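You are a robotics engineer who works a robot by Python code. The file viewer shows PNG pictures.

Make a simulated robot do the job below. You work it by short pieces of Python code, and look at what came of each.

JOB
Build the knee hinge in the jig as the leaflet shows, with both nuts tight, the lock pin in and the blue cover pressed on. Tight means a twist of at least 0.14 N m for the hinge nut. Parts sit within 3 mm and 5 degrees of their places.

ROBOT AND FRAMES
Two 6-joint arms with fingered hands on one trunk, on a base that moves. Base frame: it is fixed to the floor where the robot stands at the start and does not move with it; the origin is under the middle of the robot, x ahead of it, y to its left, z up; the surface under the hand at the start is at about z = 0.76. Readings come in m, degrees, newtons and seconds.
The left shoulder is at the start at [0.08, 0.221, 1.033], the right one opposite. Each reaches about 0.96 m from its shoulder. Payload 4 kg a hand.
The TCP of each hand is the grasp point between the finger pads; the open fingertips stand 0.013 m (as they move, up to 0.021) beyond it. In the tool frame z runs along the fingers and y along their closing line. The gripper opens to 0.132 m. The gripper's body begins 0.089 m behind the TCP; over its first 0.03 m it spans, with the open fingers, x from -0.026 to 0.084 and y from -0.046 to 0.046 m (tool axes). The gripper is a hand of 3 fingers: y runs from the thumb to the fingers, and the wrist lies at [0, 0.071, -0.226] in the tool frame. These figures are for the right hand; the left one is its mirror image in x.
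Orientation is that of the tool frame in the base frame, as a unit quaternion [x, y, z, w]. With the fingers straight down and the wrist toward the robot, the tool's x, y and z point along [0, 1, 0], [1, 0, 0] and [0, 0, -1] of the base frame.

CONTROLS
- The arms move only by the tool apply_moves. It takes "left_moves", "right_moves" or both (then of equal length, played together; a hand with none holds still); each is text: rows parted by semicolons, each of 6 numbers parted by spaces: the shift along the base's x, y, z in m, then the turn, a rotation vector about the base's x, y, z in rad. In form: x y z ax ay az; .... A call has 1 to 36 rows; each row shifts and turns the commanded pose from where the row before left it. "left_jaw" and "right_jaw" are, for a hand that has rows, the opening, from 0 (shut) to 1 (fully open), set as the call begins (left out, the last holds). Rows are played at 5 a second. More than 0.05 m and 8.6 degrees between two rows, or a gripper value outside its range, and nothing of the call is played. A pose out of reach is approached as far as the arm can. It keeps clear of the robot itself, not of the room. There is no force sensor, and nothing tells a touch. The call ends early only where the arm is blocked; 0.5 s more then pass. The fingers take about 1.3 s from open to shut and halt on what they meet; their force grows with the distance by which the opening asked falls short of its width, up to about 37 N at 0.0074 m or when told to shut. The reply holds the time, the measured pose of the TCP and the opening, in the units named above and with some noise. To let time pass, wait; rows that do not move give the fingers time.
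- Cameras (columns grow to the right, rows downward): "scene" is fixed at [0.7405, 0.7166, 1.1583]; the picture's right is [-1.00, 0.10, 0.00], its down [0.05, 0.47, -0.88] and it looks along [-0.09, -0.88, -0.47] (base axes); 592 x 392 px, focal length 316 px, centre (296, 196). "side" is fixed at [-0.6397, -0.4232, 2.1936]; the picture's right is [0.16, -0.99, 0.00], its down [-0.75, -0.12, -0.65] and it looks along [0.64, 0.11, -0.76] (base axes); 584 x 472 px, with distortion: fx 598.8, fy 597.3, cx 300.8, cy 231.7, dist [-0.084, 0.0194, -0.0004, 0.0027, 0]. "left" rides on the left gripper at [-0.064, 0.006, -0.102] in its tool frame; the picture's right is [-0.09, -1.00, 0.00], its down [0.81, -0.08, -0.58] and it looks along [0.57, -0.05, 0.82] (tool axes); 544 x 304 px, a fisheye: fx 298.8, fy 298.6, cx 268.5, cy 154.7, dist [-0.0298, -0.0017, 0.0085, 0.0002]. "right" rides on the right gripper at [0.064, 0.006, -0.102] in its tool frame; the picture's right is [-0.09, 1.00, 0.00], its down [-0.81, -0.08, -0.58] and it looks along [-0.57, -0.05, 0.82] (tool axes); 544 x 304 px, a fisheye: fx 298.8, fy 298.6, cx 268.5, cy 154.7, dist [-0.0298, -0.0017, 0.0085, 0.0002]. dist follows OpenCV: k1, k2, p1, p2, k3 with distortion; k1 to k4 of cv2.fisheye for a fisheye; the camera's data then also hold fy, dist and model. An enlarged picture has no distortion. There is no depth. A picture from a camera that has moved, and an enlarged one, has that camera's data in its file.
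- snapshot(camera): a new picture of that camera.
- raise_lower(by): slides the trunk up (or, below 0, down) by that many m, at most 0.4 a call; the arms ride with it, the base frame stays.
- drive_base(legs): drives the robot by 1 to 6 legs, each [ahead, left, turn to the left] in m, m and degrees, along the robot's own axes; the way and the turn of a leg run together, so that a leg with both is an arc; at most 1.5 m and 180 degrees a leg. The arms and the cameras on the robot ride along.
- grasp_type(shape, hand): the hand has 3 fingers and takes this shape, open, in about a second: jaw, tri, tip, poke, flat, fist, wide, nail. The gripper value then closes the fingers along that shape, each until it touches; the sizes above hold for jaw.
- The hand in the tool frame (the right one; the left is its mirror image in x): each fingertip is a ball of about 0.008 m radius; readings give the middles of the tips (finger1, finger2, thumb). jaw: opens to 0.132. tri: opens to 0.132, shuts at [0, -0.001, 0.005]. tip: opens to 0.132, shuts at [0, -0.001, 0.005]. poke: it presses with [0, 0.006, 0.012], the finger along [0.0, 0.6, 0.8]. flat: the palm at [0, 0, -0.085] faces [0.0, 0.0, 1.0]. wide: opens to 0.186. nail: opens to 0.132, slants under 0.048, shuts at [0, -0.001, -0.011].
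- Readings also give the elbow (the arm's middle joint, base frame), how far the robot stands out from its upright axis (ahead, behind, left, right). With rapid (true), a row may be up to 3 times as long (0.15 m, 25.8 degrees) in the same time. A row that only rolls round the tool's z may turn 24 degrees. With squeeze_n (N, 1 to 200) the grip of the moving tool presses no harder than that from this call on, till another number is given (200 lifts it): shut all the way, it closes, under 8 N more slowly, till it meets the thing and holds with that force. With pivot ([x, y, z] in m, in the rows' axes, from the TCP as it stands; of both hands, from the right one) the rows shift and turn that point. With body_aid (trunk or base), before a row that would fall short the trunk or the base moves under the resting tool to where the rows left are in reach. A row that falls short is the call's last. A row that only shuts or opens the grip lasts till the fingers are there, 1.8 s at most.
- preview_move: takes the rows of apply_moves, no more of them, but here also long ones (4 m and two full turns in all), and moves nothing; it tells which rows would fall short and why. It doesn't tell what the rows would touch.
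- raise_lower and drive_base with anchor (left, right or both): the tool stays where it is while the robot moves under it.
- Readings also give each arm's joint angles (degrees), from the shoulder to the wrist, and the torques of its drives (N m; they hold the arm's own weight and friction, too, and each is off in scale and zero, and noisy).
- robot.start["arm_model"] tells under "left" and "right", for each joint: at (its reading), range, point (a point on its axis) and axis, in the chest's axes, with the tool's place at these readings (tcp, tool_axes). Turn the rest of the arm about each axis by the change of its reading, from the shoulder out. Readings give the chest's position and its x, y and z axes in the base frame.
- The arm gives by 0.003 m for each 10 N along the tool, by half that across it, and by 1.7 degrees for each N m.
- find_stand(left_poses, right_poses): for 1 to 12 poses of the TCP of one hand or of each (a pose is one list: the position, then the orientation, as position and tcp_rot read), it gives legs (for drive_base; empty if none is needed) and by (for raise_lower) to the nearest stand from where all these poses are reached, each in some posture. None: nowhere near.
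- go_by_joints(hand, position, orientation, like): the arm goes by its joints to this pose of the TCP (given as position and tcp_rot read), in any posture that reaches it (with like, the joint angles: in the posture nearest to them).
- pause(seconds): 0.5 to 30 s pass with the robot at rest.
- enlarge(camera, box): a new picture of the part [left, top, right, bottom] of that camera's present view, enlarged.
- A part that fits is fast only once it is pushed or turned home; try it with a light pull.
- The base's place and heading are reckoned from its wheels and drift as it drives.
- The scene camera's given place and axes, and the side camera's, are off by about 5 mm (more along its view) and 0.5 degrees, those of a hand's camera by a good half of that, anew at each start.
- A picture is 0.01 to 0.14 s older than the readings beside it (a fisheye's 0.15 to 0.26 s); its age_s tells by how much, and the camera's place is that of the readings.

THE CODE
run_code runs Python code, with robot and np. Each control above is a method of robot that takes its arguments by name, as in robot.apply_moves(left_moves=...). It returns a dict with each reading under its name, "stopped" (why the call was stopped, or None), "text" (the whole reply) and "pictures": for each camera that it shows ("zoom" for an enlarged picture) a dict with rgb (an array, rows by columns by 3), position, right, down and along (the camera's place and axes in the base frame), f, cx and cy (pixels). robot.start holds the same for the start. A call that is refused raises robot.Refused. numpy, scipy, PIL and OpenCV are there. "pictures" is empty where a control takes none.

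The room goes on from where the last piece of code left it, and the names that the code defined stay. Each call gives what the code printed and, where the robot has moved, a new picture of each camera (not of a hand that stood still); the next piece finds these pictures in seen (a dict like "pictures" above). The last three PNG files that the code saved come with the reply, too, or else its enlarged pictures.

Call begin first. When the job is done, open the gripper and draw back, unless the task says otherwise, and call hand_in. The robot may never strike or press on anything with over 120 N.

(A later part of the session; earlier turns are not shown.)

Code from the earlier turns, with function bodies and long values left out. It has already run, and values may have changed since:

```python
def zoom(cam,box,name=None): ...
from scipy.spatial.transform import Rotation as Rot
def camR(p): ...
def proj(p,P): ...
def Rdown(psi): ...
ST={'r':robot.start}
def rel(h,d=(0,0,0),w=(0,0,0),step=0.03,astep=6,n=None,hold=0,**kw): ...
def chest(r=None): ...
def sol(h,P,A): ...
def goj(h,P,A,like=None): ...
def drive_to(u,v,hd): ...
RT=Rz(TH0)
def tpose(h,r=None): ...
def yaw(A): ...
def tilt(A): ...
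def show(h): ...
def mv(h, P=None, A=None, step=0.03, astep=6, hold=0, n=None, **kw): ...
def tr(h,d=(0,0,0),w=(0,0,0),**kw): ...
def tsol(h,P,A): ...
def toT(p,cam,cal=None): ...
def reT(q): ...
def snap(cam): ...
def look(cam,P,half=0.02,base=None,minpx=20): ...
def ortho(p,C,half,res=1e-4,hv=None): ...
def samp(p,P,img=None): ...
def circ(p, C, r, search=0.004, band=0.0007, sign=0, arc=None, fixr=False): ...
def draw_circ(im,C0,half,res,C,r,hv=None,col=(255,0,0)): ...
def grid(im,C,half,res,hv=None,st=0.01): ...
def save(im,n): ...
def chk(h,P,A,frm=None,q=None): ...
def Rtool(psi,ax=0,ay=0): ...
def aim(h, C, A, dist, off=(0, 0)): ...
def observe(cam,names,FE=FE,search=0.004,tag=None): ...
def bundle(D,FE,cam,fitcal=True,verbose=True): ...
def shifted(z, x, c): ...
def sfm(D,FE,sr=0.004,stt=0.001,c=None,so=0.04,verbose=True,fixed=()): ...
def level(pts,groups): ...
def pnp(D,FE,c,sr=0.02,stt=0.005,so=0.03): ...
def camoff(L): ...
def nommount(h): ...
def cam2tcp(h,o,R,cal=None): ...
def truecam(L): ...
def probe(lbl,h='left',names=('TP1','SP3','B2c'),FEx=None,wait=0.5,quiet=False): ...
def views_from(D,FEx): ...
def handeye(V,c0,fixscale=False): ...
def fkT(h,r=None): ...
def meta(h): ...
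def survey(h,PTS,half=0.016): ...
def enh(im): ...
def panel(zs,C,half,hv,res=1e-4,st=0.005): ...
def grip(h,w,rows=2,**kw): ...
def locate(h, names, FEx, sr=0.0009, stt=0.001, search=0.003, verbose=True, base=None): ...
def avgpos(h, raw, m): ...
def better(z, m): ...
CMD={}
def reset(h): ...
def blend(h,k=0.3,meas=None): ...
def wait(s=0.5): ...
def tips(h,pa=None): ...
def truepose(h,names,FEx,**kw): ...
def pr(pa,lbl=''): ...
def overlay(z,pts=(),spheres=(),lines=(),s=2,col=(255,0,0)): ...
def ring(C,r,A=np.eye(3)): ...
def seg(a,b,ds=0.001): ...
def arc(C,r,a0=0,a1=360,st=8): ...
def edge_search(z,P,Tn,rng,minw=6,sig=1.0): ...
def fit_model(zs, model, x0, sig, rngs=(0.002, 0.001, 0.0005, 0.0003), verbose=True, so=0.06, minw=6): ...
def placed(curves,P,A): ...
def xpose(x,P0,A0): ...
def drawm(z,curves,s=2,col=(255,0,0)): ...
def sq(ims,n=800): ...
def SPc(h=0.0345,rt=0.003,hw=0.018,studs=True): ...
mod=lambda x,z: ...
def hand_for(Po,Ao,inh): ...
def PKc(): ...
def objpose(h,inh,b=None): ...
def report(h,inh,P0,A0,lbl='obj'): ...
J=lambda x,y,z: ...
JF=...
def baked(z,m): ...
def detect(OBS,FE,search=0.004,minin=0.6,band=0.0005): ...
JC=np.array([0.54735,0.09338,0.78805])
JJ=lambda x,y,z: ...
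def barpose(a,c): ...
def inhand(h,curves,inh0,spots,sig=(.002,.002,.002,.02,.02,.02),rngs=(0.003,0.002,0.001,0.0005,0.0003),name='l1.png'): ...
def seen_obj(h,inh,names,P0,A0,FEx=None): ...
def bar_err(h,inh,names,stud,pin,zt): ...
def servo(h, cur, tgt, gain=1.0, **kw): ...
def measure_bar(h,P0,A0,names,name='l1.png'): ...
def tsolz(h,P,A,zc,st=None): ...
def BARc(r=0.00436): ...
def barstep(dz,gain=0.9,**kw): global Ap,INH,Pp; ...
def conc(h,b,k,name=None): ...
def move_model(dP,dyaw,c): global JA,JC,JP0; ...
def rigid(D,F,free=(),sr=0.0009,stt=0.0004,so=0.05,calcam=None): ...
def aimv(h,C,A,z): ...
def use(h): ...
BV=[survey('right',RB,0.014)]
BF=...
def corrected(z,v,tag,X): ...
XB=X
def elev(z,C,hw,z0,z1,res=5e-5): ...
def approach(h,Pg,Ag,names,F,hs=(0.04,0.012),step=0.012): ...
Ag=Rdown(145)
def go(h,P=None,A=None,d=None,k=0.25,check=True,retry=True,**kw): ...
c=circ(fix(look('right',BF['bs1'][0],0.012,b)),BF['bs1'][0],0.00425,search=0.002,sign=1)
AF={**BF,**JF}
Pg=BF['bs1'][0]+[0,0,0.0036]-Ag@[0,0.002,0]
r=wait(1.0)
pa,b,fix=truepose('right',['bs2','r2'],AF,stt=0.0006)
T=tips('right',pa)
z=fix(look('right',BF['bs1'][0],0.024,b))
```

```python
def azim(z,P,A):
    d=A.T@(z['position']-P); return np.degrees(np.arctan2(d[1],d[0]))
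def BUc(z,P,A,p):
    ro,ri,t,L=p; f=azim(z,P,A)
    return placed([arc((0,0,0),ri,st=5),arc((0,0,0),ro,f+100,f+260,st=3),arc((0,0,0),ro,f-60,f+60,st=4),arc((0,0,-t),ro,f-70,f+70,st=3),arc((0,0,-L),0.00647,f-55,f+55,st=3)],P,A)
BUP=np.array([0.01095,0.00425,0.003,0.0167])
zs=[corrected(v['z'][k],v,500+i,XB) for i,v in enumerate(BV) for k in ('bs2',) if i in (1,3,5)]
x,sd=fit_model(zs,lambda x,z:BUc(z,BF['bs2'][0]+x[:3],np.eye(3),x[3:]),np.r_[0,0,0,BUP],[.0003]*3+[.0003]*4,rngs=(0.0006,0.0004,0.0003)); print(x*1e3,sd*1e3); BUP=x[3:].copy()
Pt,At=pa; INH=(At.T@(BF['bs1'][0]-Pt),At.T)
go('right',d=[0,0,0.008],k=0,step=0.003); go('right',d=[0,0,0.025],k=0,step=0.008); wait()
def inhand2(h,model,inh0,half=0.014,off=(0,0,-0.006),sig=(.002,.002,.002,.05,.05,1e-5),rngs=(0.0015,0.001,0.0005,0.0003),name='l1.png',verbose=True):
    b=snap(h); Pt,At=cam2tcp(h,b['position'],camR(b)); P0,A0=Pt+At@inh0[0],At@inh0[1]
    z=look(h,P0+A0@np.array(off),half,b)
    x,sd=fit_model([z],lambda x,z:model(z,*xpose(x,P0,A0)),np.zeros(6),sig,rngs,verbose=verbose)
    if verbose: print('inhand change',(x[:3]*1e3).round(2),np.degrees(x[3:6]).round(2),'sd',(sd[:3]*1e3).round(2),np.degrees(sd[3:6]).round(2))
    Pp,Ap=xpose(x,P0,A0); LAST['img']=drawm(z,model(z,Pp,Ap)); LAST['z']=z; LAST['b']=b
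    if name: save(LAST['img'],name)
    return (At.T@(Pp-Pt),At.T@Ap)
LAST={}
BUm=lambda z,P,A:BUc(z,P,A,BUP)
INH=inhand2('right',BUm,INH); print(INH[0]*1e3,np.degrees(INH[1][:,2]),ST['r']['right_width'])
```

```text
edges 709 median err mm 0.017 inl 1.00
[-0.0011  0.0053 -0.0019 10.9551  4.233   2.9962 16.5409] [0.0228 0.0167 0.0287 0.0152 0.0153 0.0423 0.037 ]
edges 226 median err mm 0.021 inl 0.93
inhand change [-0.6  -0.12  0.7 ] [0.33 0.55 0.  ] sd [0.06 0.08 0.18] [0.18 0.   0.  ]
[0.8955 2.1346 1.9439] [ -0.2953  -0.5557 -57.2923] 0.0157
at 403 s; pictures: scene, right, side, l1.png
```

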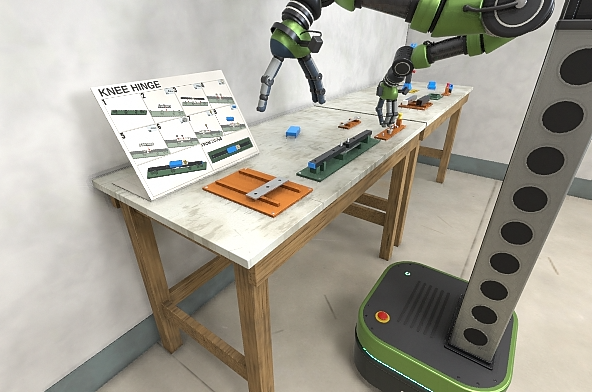

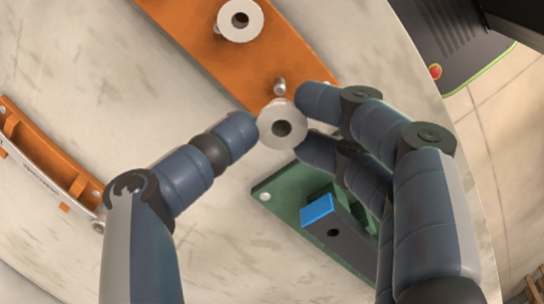

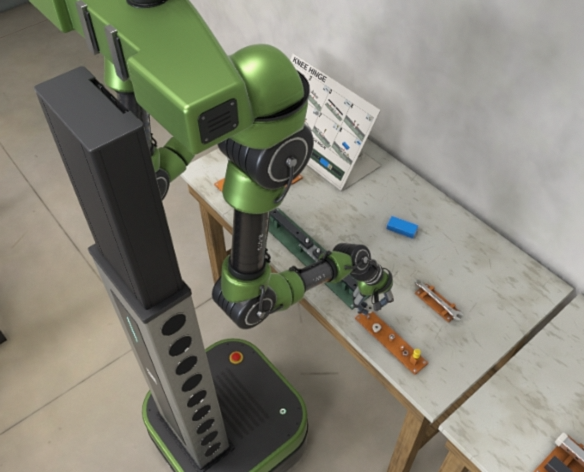

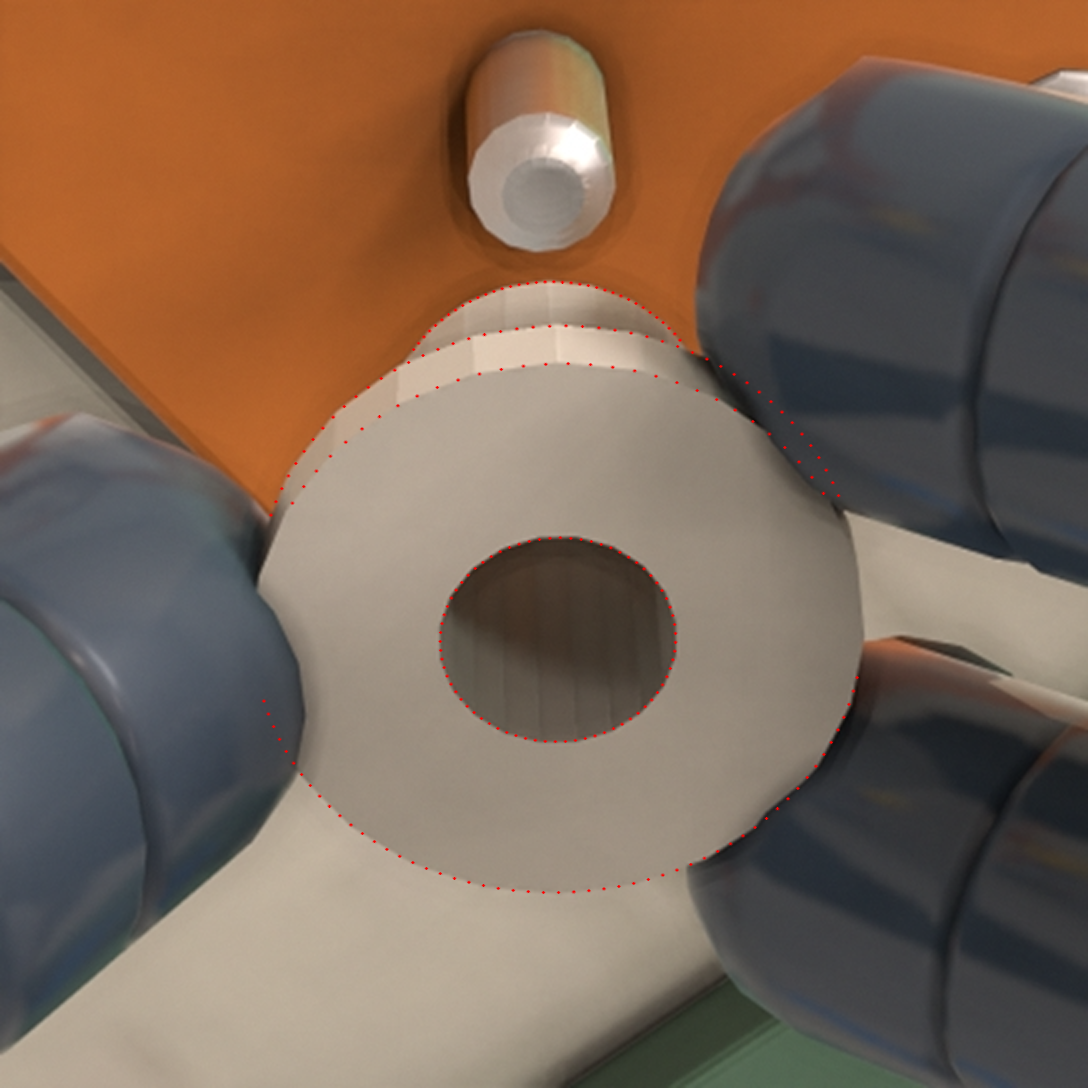

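```python
def BUf(f,p=None):
    ro,ri,t,L=BUP if p is None else p
    return [arc((0,0,0),ri,st=5),arc((0,0,0),ro,f+100,f+260,st=3),arc((0,0,0),ro,f-60,f+60,st=4),arc((0,0,-t),ro,f-70,f+70,st=3),arc((0,0,-L),0.00647,f-50,f+50,st=3)]
def inhand2(h,fac,inh0,half=0.014,off=(0,0,-0.006),sig=(.002,.002,.002,.05,.05,1e-4),rngs=(0.0015,0.001,0.0005,0.0003),name='l1.png',verbose=True,b=None):
    b=b or snap(h); Pt,At=cam2tcp(h,b['position'],camR(b)); P0,A0=Pt+At@inh0[0],At@inh0[1]
    z=look(h,P0+A0@np.array(off),half,b); cv=fac(round(azim(z,P0,A0)))
    x,sd=fit_model([z],lambda x,z:placed(cv,*xpose(x,P0,A0)),np.zeros(6),sig,rngs,verbose=verbose)
    if verbose: print('inhand change',(x[:3]*1e3).round(2),np.degrees(x[3:6]).round(2),'sd',(sd[:3]*1e3).round(2),np.degrees(sd[3:6]).round(2))
    Pp,Ap=xpose(x,P0,A0); LAST['img']=drawm(z,placed(cv,Pp,Ap)); LAST['z']=z; LAST['b']=b; LAST['x']=x
    if name: save(LAST['img'],name)
    return (At.T@(Pp-Pt),At.T@Ap)
def upright(A):
    a=A[:,2]; ax=np.cross(a,[0,0,1.]); return Rot.from_rotvec(ax/max(np.linalg.norm(ax),1e-9)*np.arcsin(np.linalg.norm(ax))).as_matrix()@A
def hand_up(Po,psi,inh): return hand_for(Po,upright(Rdown(psi)@inh[1]),inh)
def where(h,fac,names,tgt,L,F=None,**kw):
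    global INH
    b,fix=locate(h,names,F or JF,stt=0.0006,search=0.002,verbose=True)
    INH=inhand2(h,fac,INH,b=b,name=None,verbose=False,**kw); Pp,Ap,_=objpose(h,INH,fix(b)); bot=Pp+Ap@[0,0,-L]; LAST['fix']=fix
    print('  bottom-tgt',((bot-tgt)*1e3).round(2),'tilt',np.degrees(Ap[:2,2]).round(2),'inhand moved',(LAST['x'][:3]*1e3).round(2),np.degrees(LAST['x'][3:]).round(1),'w',ST['r'][h+'_width']); return Pp,Ap,bot
def step_to(h,cur,tgt,dz,L,gain=0.7,level=True,**kw):
    Pp,Ap,bot=cur; A1=upright(Ap) if level else Ap; nb=bot+(tgt-bot)*gain; nb[2]=tgt[2]+dz
    r=servo(h,(bot,Ap),(nb,A1),**kw); wait(); return r
S1=JF['st1'][0]; S2=JF['st2'][0]; print(S1,S2)
go('right',d=[0,0,0.05],step=0.015)
P,A=hand_up(S1+[0,0,0.018+0.035],175,INH); go('right',P,A,step=0.025)
P,A=hand_up(S1+[0,0,0.018+0.016],175,INH); go('right',P,A,step=0.01); wait(); show('right')
cur=where('right',BUf,['st1','st2','Lb','Lc','sLn','sLf'],S1,0.018)
save(sq([LAST['img'],zoom('scene',[325,128,365,155])['rgb']],700),'l1.png')
```

```text
[0.5441 0.1251 0.8166] [0.5451 0.075  0.8167]
right P [0.5453 0.1258 0.8528] psi 175.20 z-axis [ 0.0036  0.0027 -1.    ] w 0.0139 q [-46.7, 0.5, 0.0, 78.4, -37.1, -57.3, -113.3] t 408.3
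loc ['Lb', 'Lc', 'sLn', 'sLf'] rot [-0.1  -0.06  0.  ] t [-1.78 -0.08  1.06] res [0.01 0.06 0.04 0.01]
  bottom-tgt [-2.26 -1.04 15.59] tilt [2.99 3.27] inhand moved [ 0.14  0.2  -0.12] [-3.2  2.8  0. ] w 0.0139
at 408 s; pictures: scene, right, side, l1.png
```

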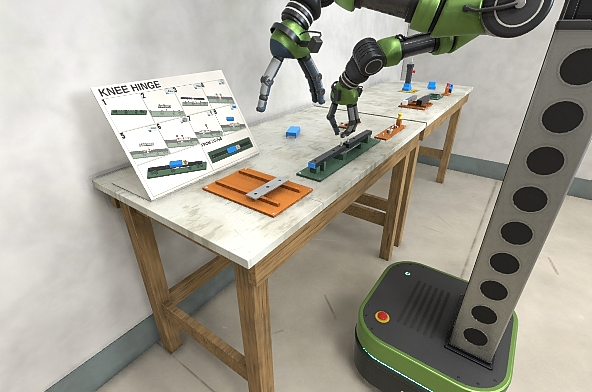

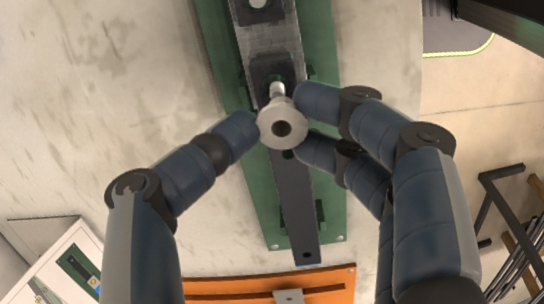

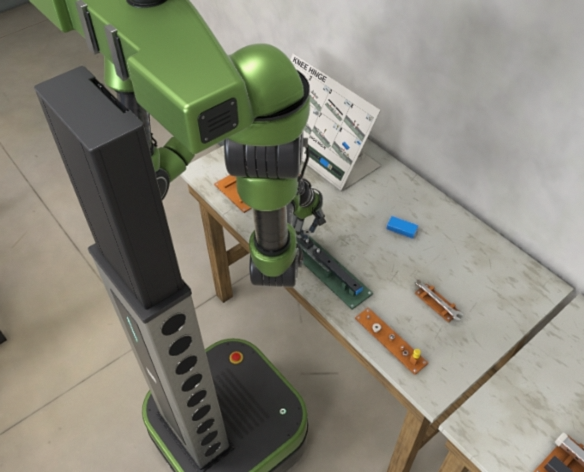

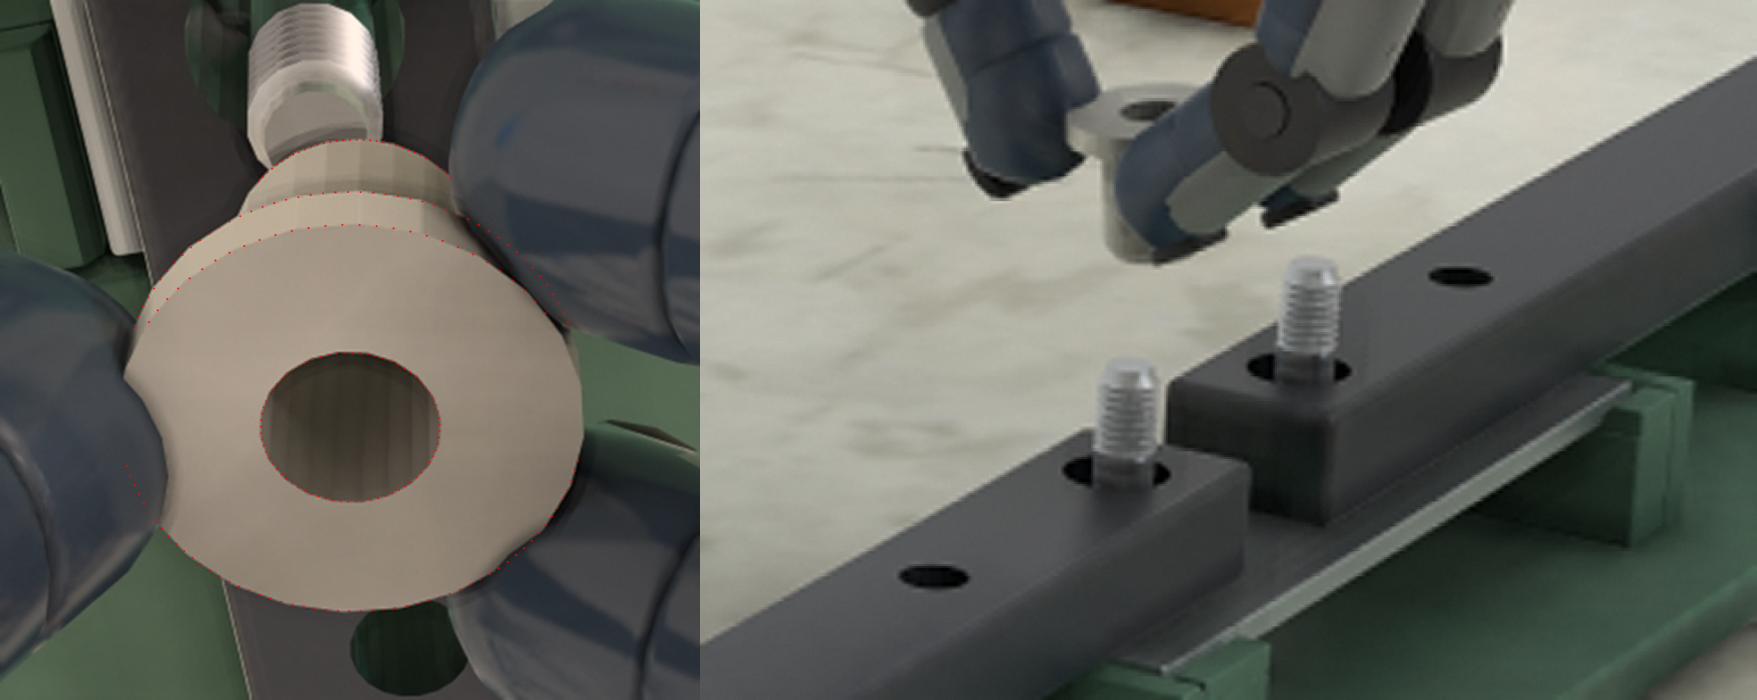

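```python
NL=['st1','st2','Lb','Lc','sLn','sLf']
step_to('right',cur,S1,0.014,0.018,1.0,n=4); cur=where('right',BUf,NL,S1,0.018); print(ST['r']['right_fingertips'])
step_to('right',cur,S1,0.007,0.018,0.6,step=0.003); cur=where('right',BUf,NL,S1,0.018)
step_to('right',cur,S1,0.002,0.018,0.6,step=0.002); cur=where('right',BUf,NL,S1,0.018); print(ST['r']['right_fingertips'])
save(sq([LAST['img'],zoom('scene',[325,130,365,157])['rgb']],700),'l1.png')
```

```text
loc ['Lc', 'sLn', 'sLf'] rot [-0.07 -0.04  0.01] t [-0.87  0.78 -0.21] res [0.04 0.03 0.01]
  bottom-tgt [ 0.96  0.7  14.08] tilt [0.33 0.65] inhand moved [-0.05 -0.02  0.24] [-0.9  0.4  0. ] w 0.0138
[[0.0117, 0.0159, 0.0051], [-0.012, 0.0155, 0.0052], [-0.0004, -0.0154, 0.0038]]
loc ['Lb', 'Lc', 'sLn', 'sLf'] rot [-0.    0.01 -0.  ] t [-1.61 -0.28  0.38] res [0.01 0.05 0.03 0.02]
  bottom-tgt [-0.2  -0.76  7.  ] tilt [0.1  0.62] inhand moved [ 0.03  0.08 -0.11] [-0.3  0.1  0. ] w 0.0138
loc ['Lb', 'Lc', 'sLn', 'sLf'] rot [-0.1 -0.1  0. ] t [-0.86 -0.24  1.19] res [0.   0.06 0.04 0.01]
  bottom-tgt [-0.31 -0.01  2.46] tilt [0.23 0.16] inhand moved [-0.    0.01  0.03] [-0.2  0.1 -0. ] w 0.0138
[[0.0117, 0.0159, 0.0051], [-0.012, 0.0155, 0.0052], [-0.0004, -0.0154, 0.0038]]
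at 413 s; pictures: scene, right, side, l1.png
```

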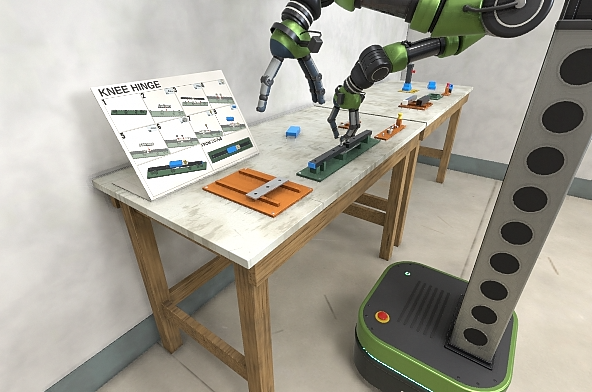

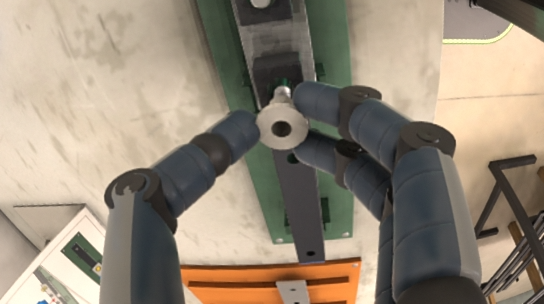

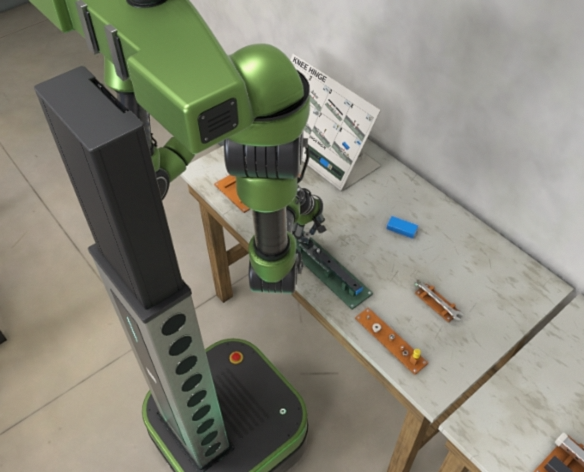

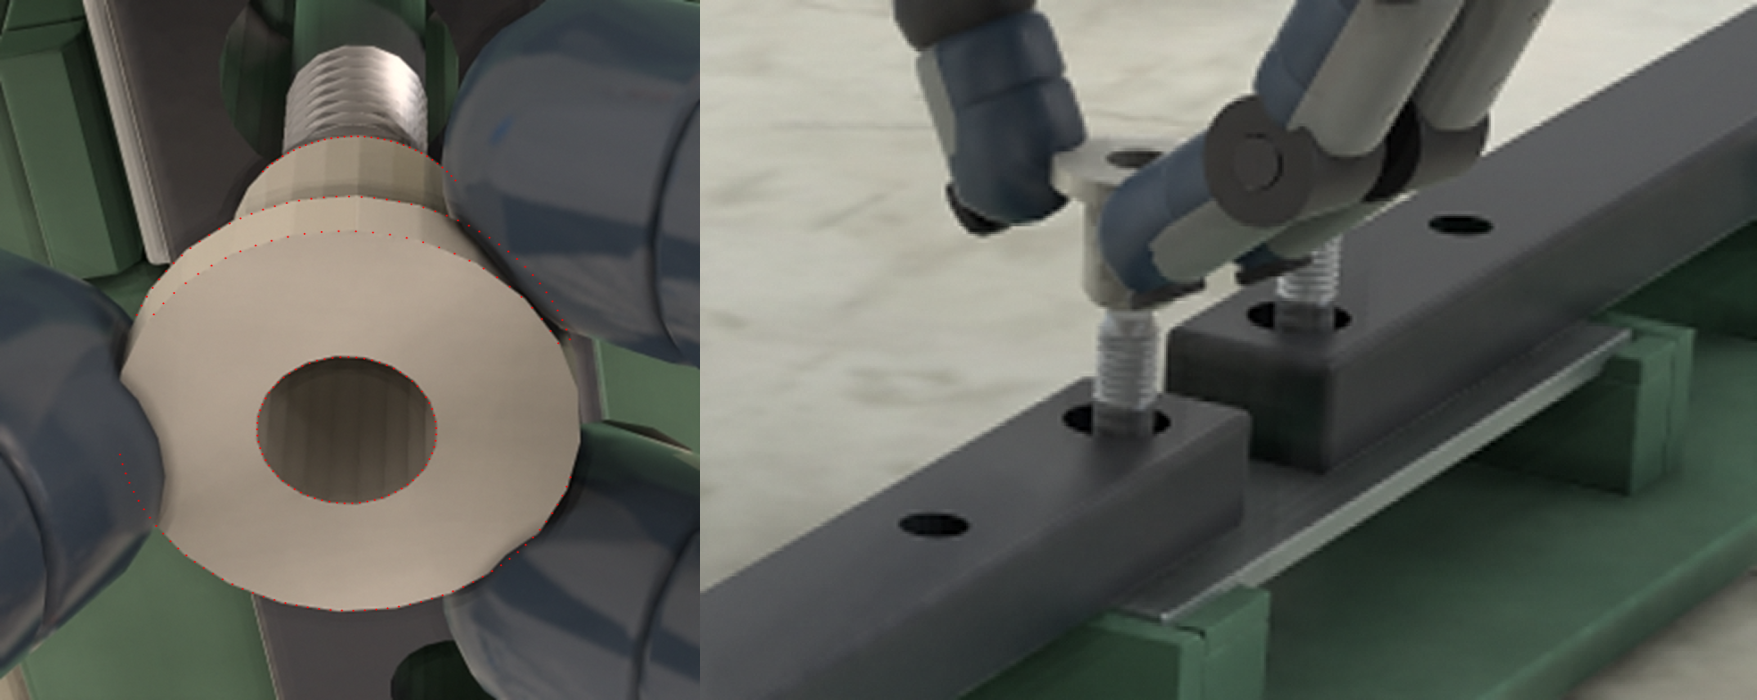

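```python
def down_to(h,fac,names,tgt,L,dzs,cur,gain=0.5,step=0.0012,slip=0.001,**kw):
    for dz in dzs:
        step_to(h,cur,tgt,dz,L,gain,level=False,step=step); cur=where(h,fac,names,tgt,L,**kw)
        if np.linalg.norm(LAST['x'][:3])>slip or np.degrees(np.linalg.norm(LAST['x'][3:5]))>3: print('slipped, stop'); break
    return cur
cur=down_to('right',BUf,NL,S1,0.018,[-0.001,-0.004,-0.009,-0.0135,-0.0165,-0.019],cur)
save(sq([LAST['img'],zoom('scene',[325,132,365,159])['rgb']],700),'l1.png')
```

```text
loc ['Lb', 'Lc', 'sLn', 'sLf'] rot [-0.1  -0.06 -0.08] t [-1.69 -0.71 -0.  ] res [0.01 0.07 0.04 0.02]
  bottom-tgt [-0.96 -0.52 -0.52] tilt [1.7  5.67] inhand moved [-0.64  0.56  1.26] [-5.6  1.5 -0. ] w 0.0144
slipped, stop
at 415 s; pictures: scene, right, side, l1.png
```

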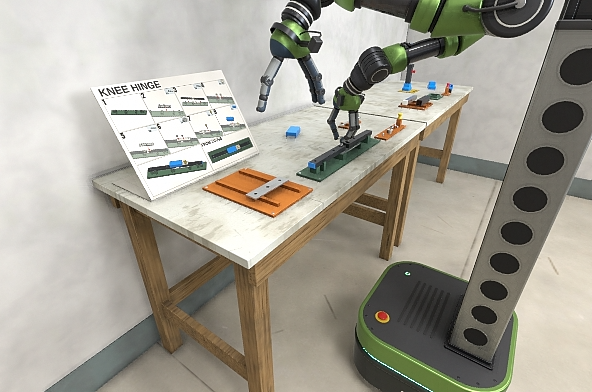

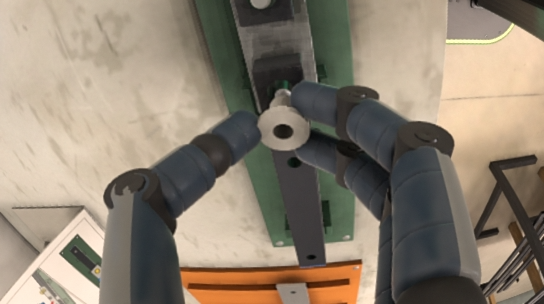

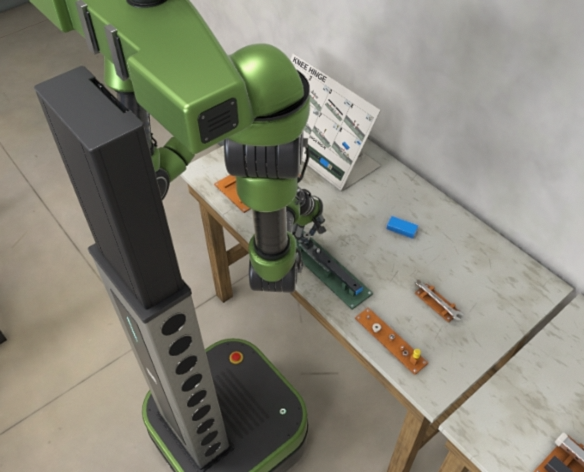

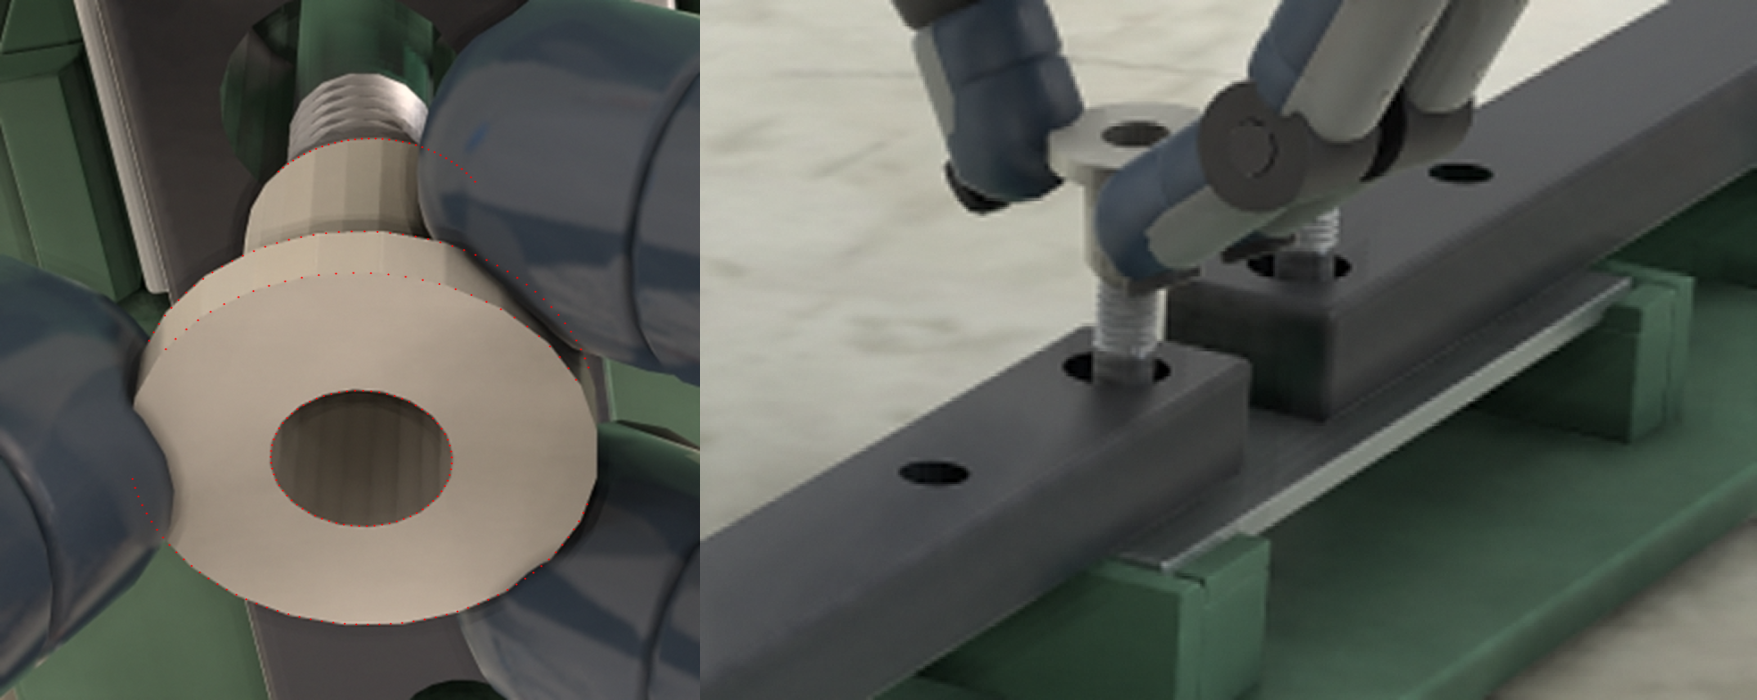

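```python
print(ST['r']['right_fingertips'])
step_to('right',cur,S1,-0.0003,0.018,0.8,n=5); cur=where('right',BUf,NL,S1,0.018); print(ST['r']['right_fingertips'],INH[0]*1e3,np.degrees(INH[1][:2,2]))
save(sq([LAST['img'],zoom('scene',[325,132,365,159])['rgb']],700),'l1.png')
```

```text
[[0.0124, 0.0149, 0.0052], [-0.012, 0.0155, 0.0052], [0.0005, -0.0138, 0.0029]]
loc ['Lc', 'sLn', 'sLf'] rot [-0.15 -0.13 -0.02] t [-1.65 -0.44 -0.52] res [0.06 0.03 0.02]
  bottom-tgt [-1.63 -0.85  0.5 ] tilt [0.14 1.45] inhand moved [-0.3   0.03  0.74] [-1.5  0.3 -0. ] w 0.0145
[[0.0117, 0.0142, 0.0049], [-0.012, 0.0155, 0.0052], [0.0005, -0.0138, 0.0029]] [-0.156   2.8755 -0.0748] [-12.2704  -4.7601]
at 416 s; pictures: scene, right, side, l1.png
```

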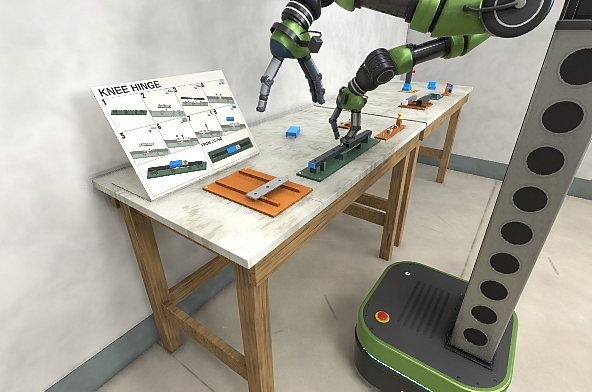

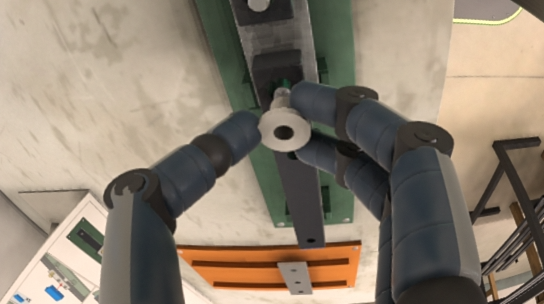

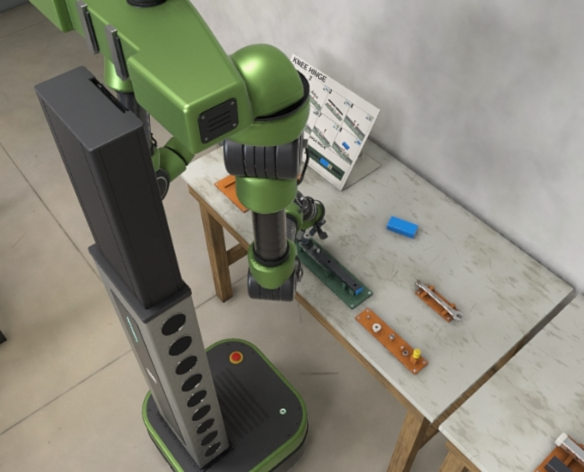

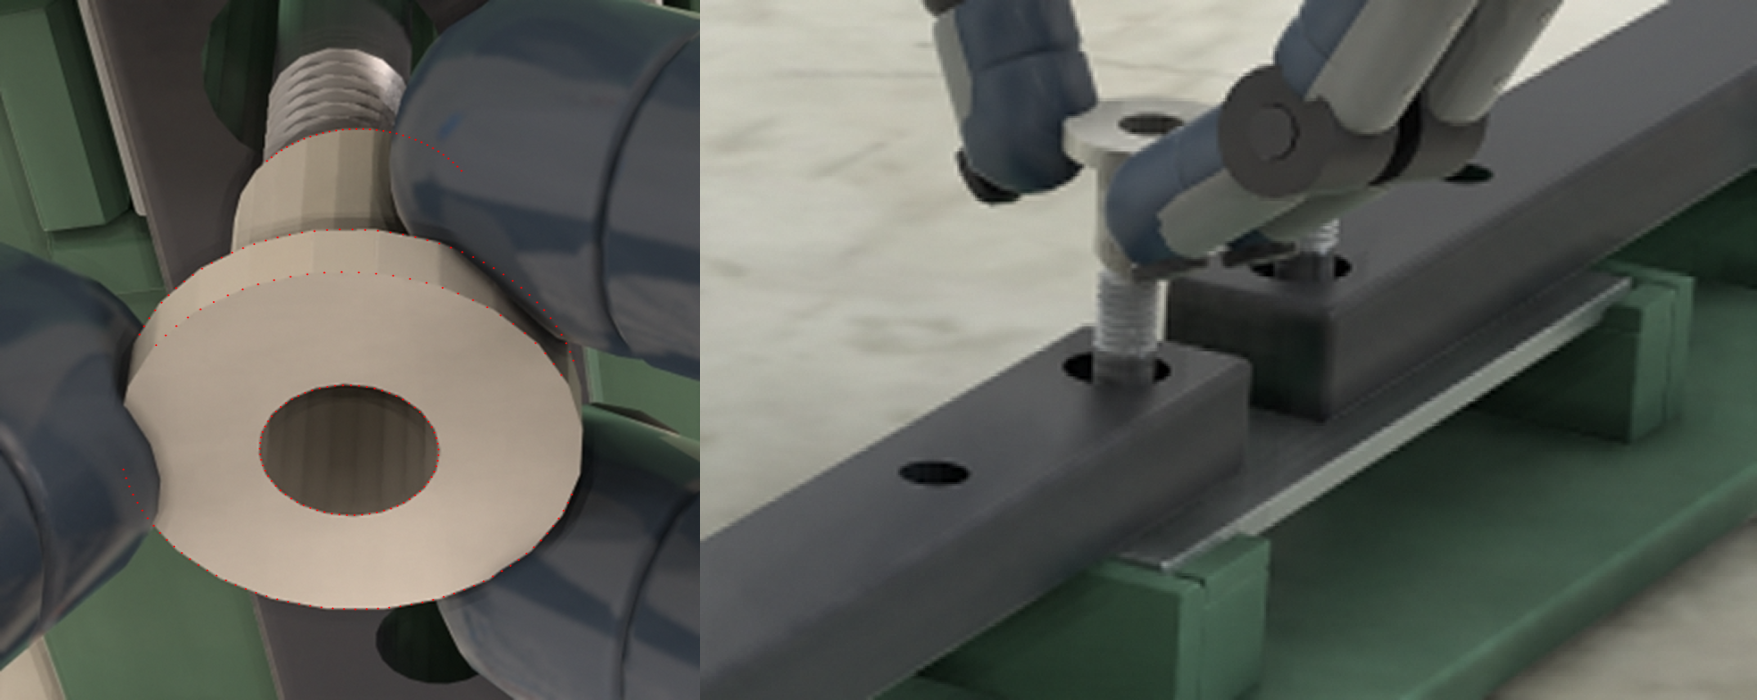

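```python
def centre(h,fac,names,tgt,L,cur,dz,tol=0.00045,tries=6,**kw):
    for i in range(tries):
        e=cur[2]-tgt
        if np.linalg.norm(e[:2])<tol: return cur,True
        g=1.0 if np.linalg.norm(e[:2])>0.0011 else 0.7
        go(h,d=[-e[0]*g,-e[1]*g,np.clip(dz-e[2],-0.001,0.001)*0.7],k=0,n=1); wait(); cur=where(h,fac,names,tgt,L,**kw)
    return cur,np.linalg.norm((cur[2]-tgt)[:2])<tol
cur,ok=centre('right',BUf,NL,S1,0.018,cur,0.001)
if ok:
    go('right',d=[0,0,-0.003-cur[2][2]+S1[2]],k=0,n=1); wait(); cur=where('right',BUf,NL,S1,0.018)
print(INH[0]*1e3,np.degrees(INH[1][:2,2]))
save(sq([LAST['img'],zoom('scene',[325,132,365,159])['rgb']],700),'l1.png')
```

```text
loc ['Lc', 'sLn', 'sLf'] rot [-0.1  -0.09  0.  ] t [-2.89 -0.04  0.7 ] res [0.06 0.04 0.01]
  bottom-tgt [-0.68 -1.05  1.22] tilt [2.48 3.77] inhand moved [-0.08 -0.13  0.11] [-2.4  2.3 -0. ] w 0.0145
loc ['Lc', 'sLn', 'sLf'] rot [-0.14 -0.05 -0.04] t [-1.3  -0.14 -0.26] res [0.06 0.03 0.02]
  bottom-tgt [-0.16  0.58  0.51] tilt [2.46 3.81] inhand moved [ 0.07  0.14 -0.23] [-0.  0. -0.] w 0.0145
loc ['Lc', 'sLn', 'sLf'] rot [-0.05 -0.11  0.  ] t [-1.95  0.62  0.95] res [0.06 0.04 0.01]
  bottom-tgt [0.65 1.24 0.61] tilt [5.11 2.32] inhand moved [ 0.8  -0.15 -0.29] [ 1.5  2.6 -0. ] w 0.013
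loc ['Lc', 'sLn', 'sLf'] rot [-0.07 -0.04  0.06] t [-1.67 -0.29  1.58] res [0.05 0.04 0.  ]
  bottom-tgt [-1.   -0.93  1.45] tilt [5.69 1.2 ] inhand moved [-0.38 -0.3   0.43] [ 1.2  0.6 -0. ] w 0.0125
loc ['Lc', 'sLn', 'sLf'] rot [-0.17  0.    0.04] t [-1.07 -0.4   0.14] res [0.05 0.03 0.02]
  bottom-tgt [-0.07 -0.4   0.85] tilt [5.69 1.17] inhand moved [-0.   -0.01  0.01] [ 0.  0. -0.] w 0.0125
loc ['Lc', 'sLn', 'sLf'] rot [-0.09 -0.02 -0.01] t [-1.51 -0.27  0.64] res [0.05 0.02 0.02]
  bottom-tgt [ 0.13  0.04 -1.78] tilt [7.68 0.55] inhand moved [-0.27 -0.06  0.33] [ 0.6  2.  -0. ] w 0.0124
[ 0.2738  2.6592 -0.5129] [-11.89   -12.2903]
at 423 s; pictures: scene, right, side, l1.png
```

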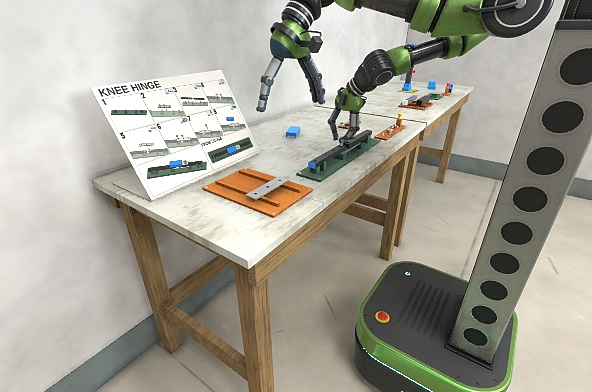

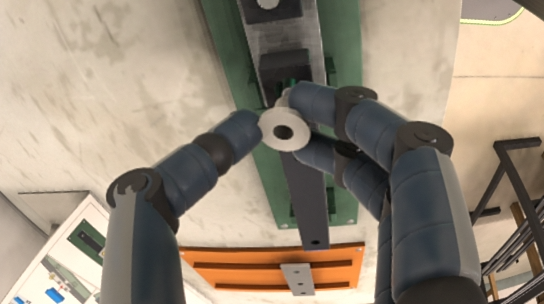

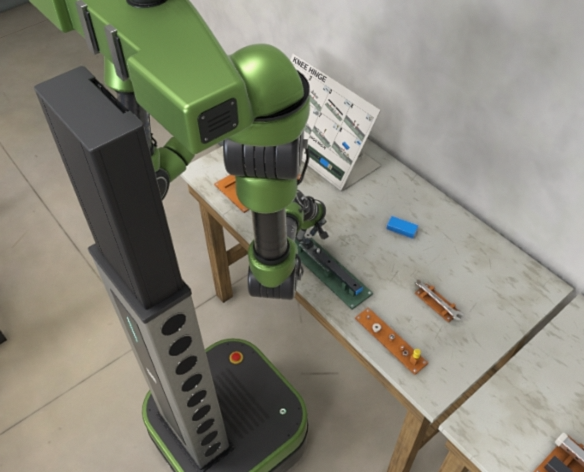

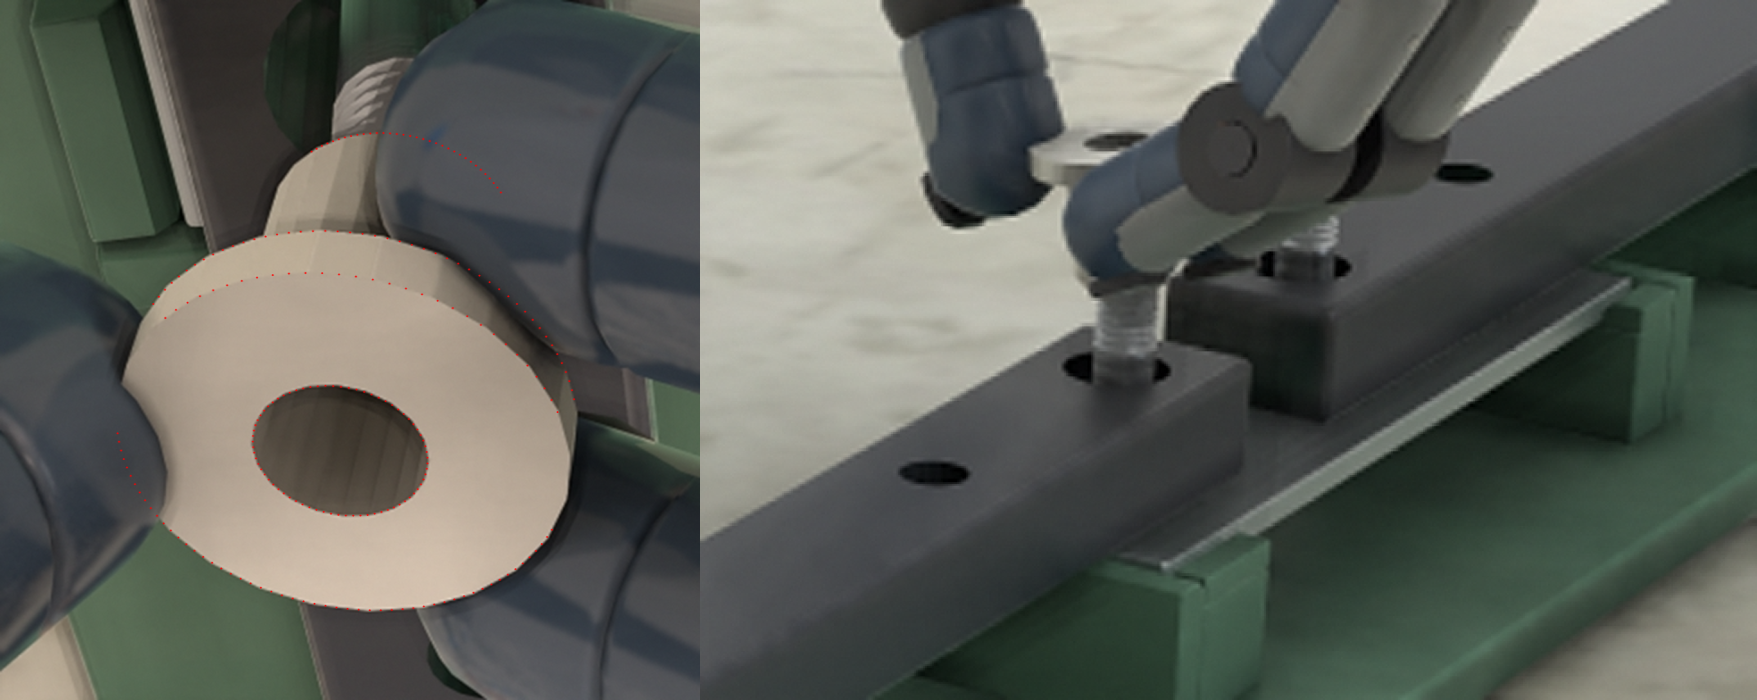

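```python
step_to('right',cur,S1,-0.004,0.018,0.5,n=6); cur=where('right',BUf,NL,S1,0.018)
if cur[2][2]-S1[2]<-0.003:
    step_to('right',cur,S1,-0.010,0.018,0.5,n=6); cur=where('right',BUf,NL,S1,0.018)
print(INH[0]*1e3,np.degrees(INH[1][:2,2]))
save(sq([LAST['img'],zoom('scene',[325,132,365,159])['rgb']],700),'l1.png')
```

```text
loc ['Lc', 'sLn', 'sLf'] rot [-0.11 -0.06  0.01] t [-1.95 -0.35 -0.79] res [0.03 0.03 0.01]
  bottom-tgt [-0.49  0.43 -4.78] tilt [-0.98 -0.77] inhand moved [ 0.05 -0.04 -0.06] [ 0.7 -1.3  0. ] w 0.0124
loc ['Lb', 'Lc', 'sLn', 'sLf'] rot [ 0.01 -0.02  0.04] t [-1.28 -0.92 -0.32] res [0.02 0.06 0.05 0.02]
  bottom-tgt [-0.55  0.15 -8.87] tilt [-1.41 -5.26] inhand moved [-0.59 -0.64  0.52] [ 5.1 -1.3  0. ] w 0.0136
[ 0.8741  3.034  -1.191 ] [ -6.0087 -10.1734]
at 427 s; pictures: scene, right, side, l1.png
```

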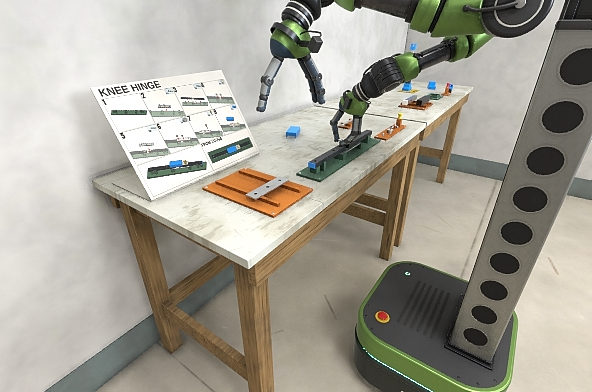

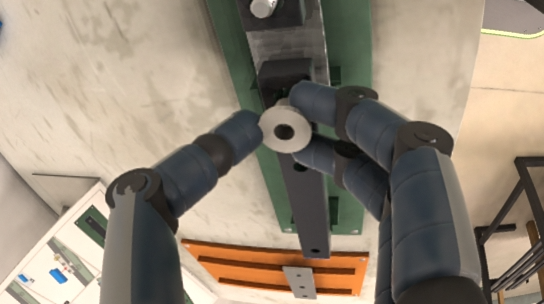

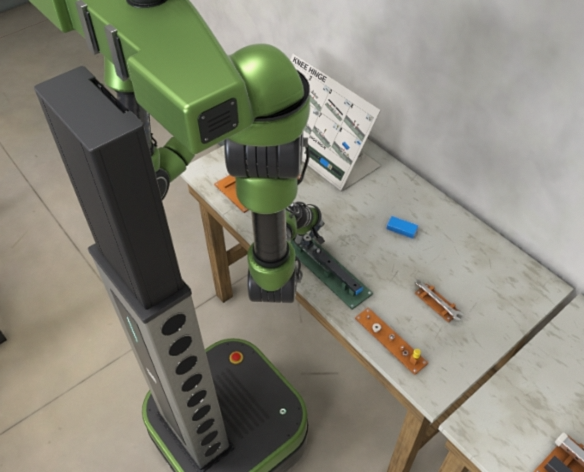

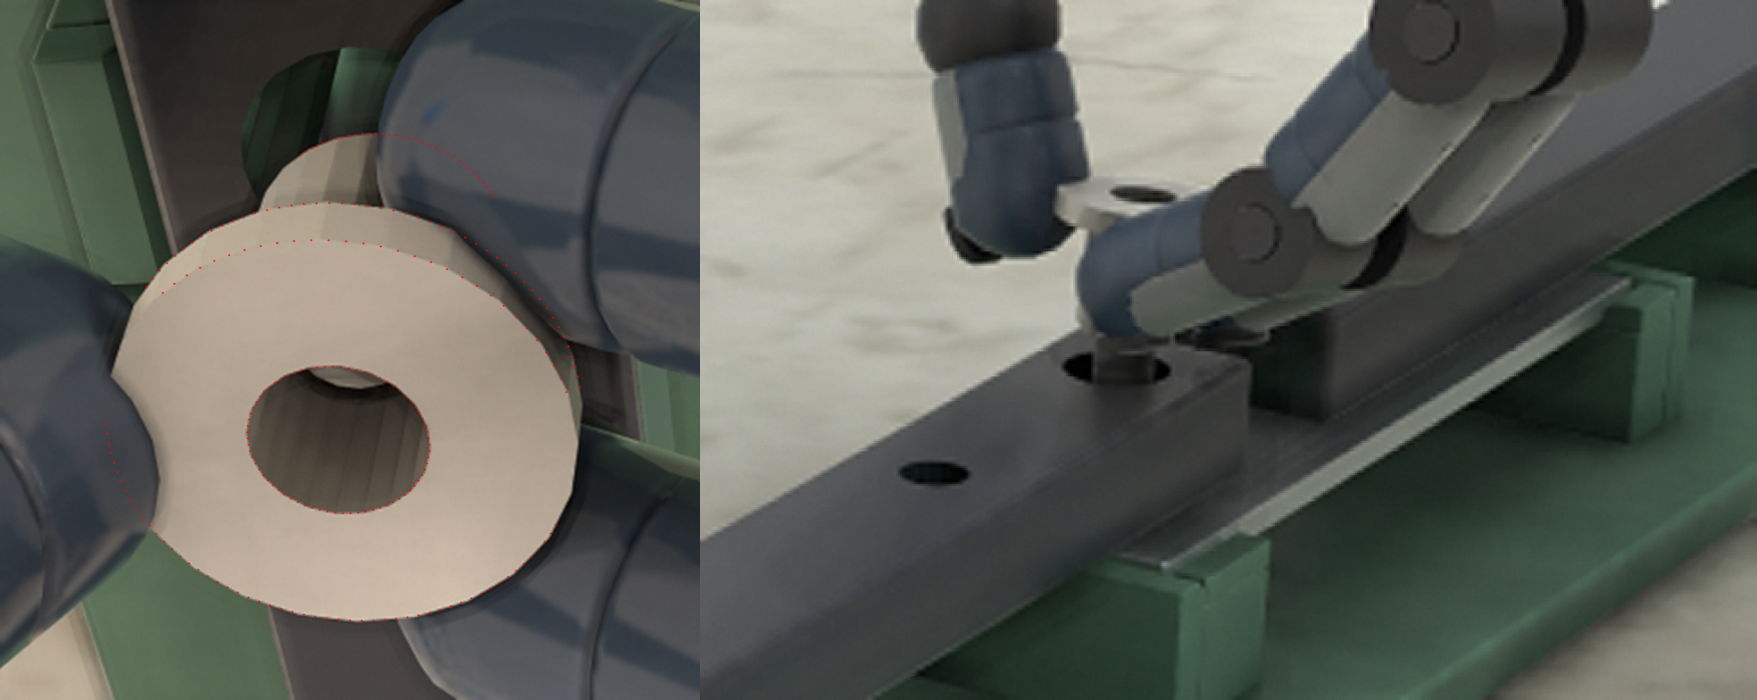

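```python
grip('right',0.04,rows=4); wait()
i1=zoom('scene',[325,132,365,159])['rgb']
go('right',d=[0,0,0.03],k=0,step=0.01); reset('right'); go('right',[0.545,0.10,0.85],Rdown(170),k=0.5); wait()
b,fix=locate('right',['st1','st2','Lb','Lc','sLn','sLf'],JF,stt=0.0006)
def bush_on(h,b,fix,S,z0):
    z=fix(look(h,np.r_[S[:2],z0],0.014,b)); best=None
    for dz in (0,0.003,0.007,0.011,0.014):
        P0=np.r_[S[:2],z0+dz]; f=round(azim(z,P0,np.eye(3))); cv=BUf(f)[1:4]
        x,sd=fit_model([z],lambda x,z:placed(cv,*xpose(x,P0,np.eye(3))),np.zeros(6),(.0003,.0003,.003,.02,.02,1e-4),(0.0015,0.0008,0.0004),verbose=False)
        c=placed(cv,*xpose(x,P0,np.eye(3))); P,Tn=[np.vstack(a) for a in zip(*c)]; m=edge_search(z,P,Tn,0.0003)
        sc=0 if m is None else (np.abs(((proj(z,P[m[0]])-m[1])*m[2]).sum(1)*m[3])<0.0001).sum()/len(P)
        if best is None or sc>best[0]: best=(sc,P0+x[:3],x,c)
    print('flange top rel. seat',((best[1]-np.r_[S[:2],z0])*1e3).round(2),'tilt',np.degrees(best[2][3:5]).round(1),'score %.2f'%best[0]); return drawm(z,best[3])
im=bush_on('right',b,fix,S1,JC[2]+0.019)
save(sq([im,zoom('scene',[325,132,365,159])['rgb']],700),'l1.png')
```

```text
loc ['Lb', 'Lc', 'sLn', 'sLf'] rot [-0.12 -0.06  0.01] t [-1.16  0.47  1.21] res [0.   0.07 0.04 0.01]
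flange top rel. seat [ 0.74 -0.15 14.93] tilt [-0.4  3.8] score 0.94
at 432 s; pictures: scene, right, side, l1.png
```

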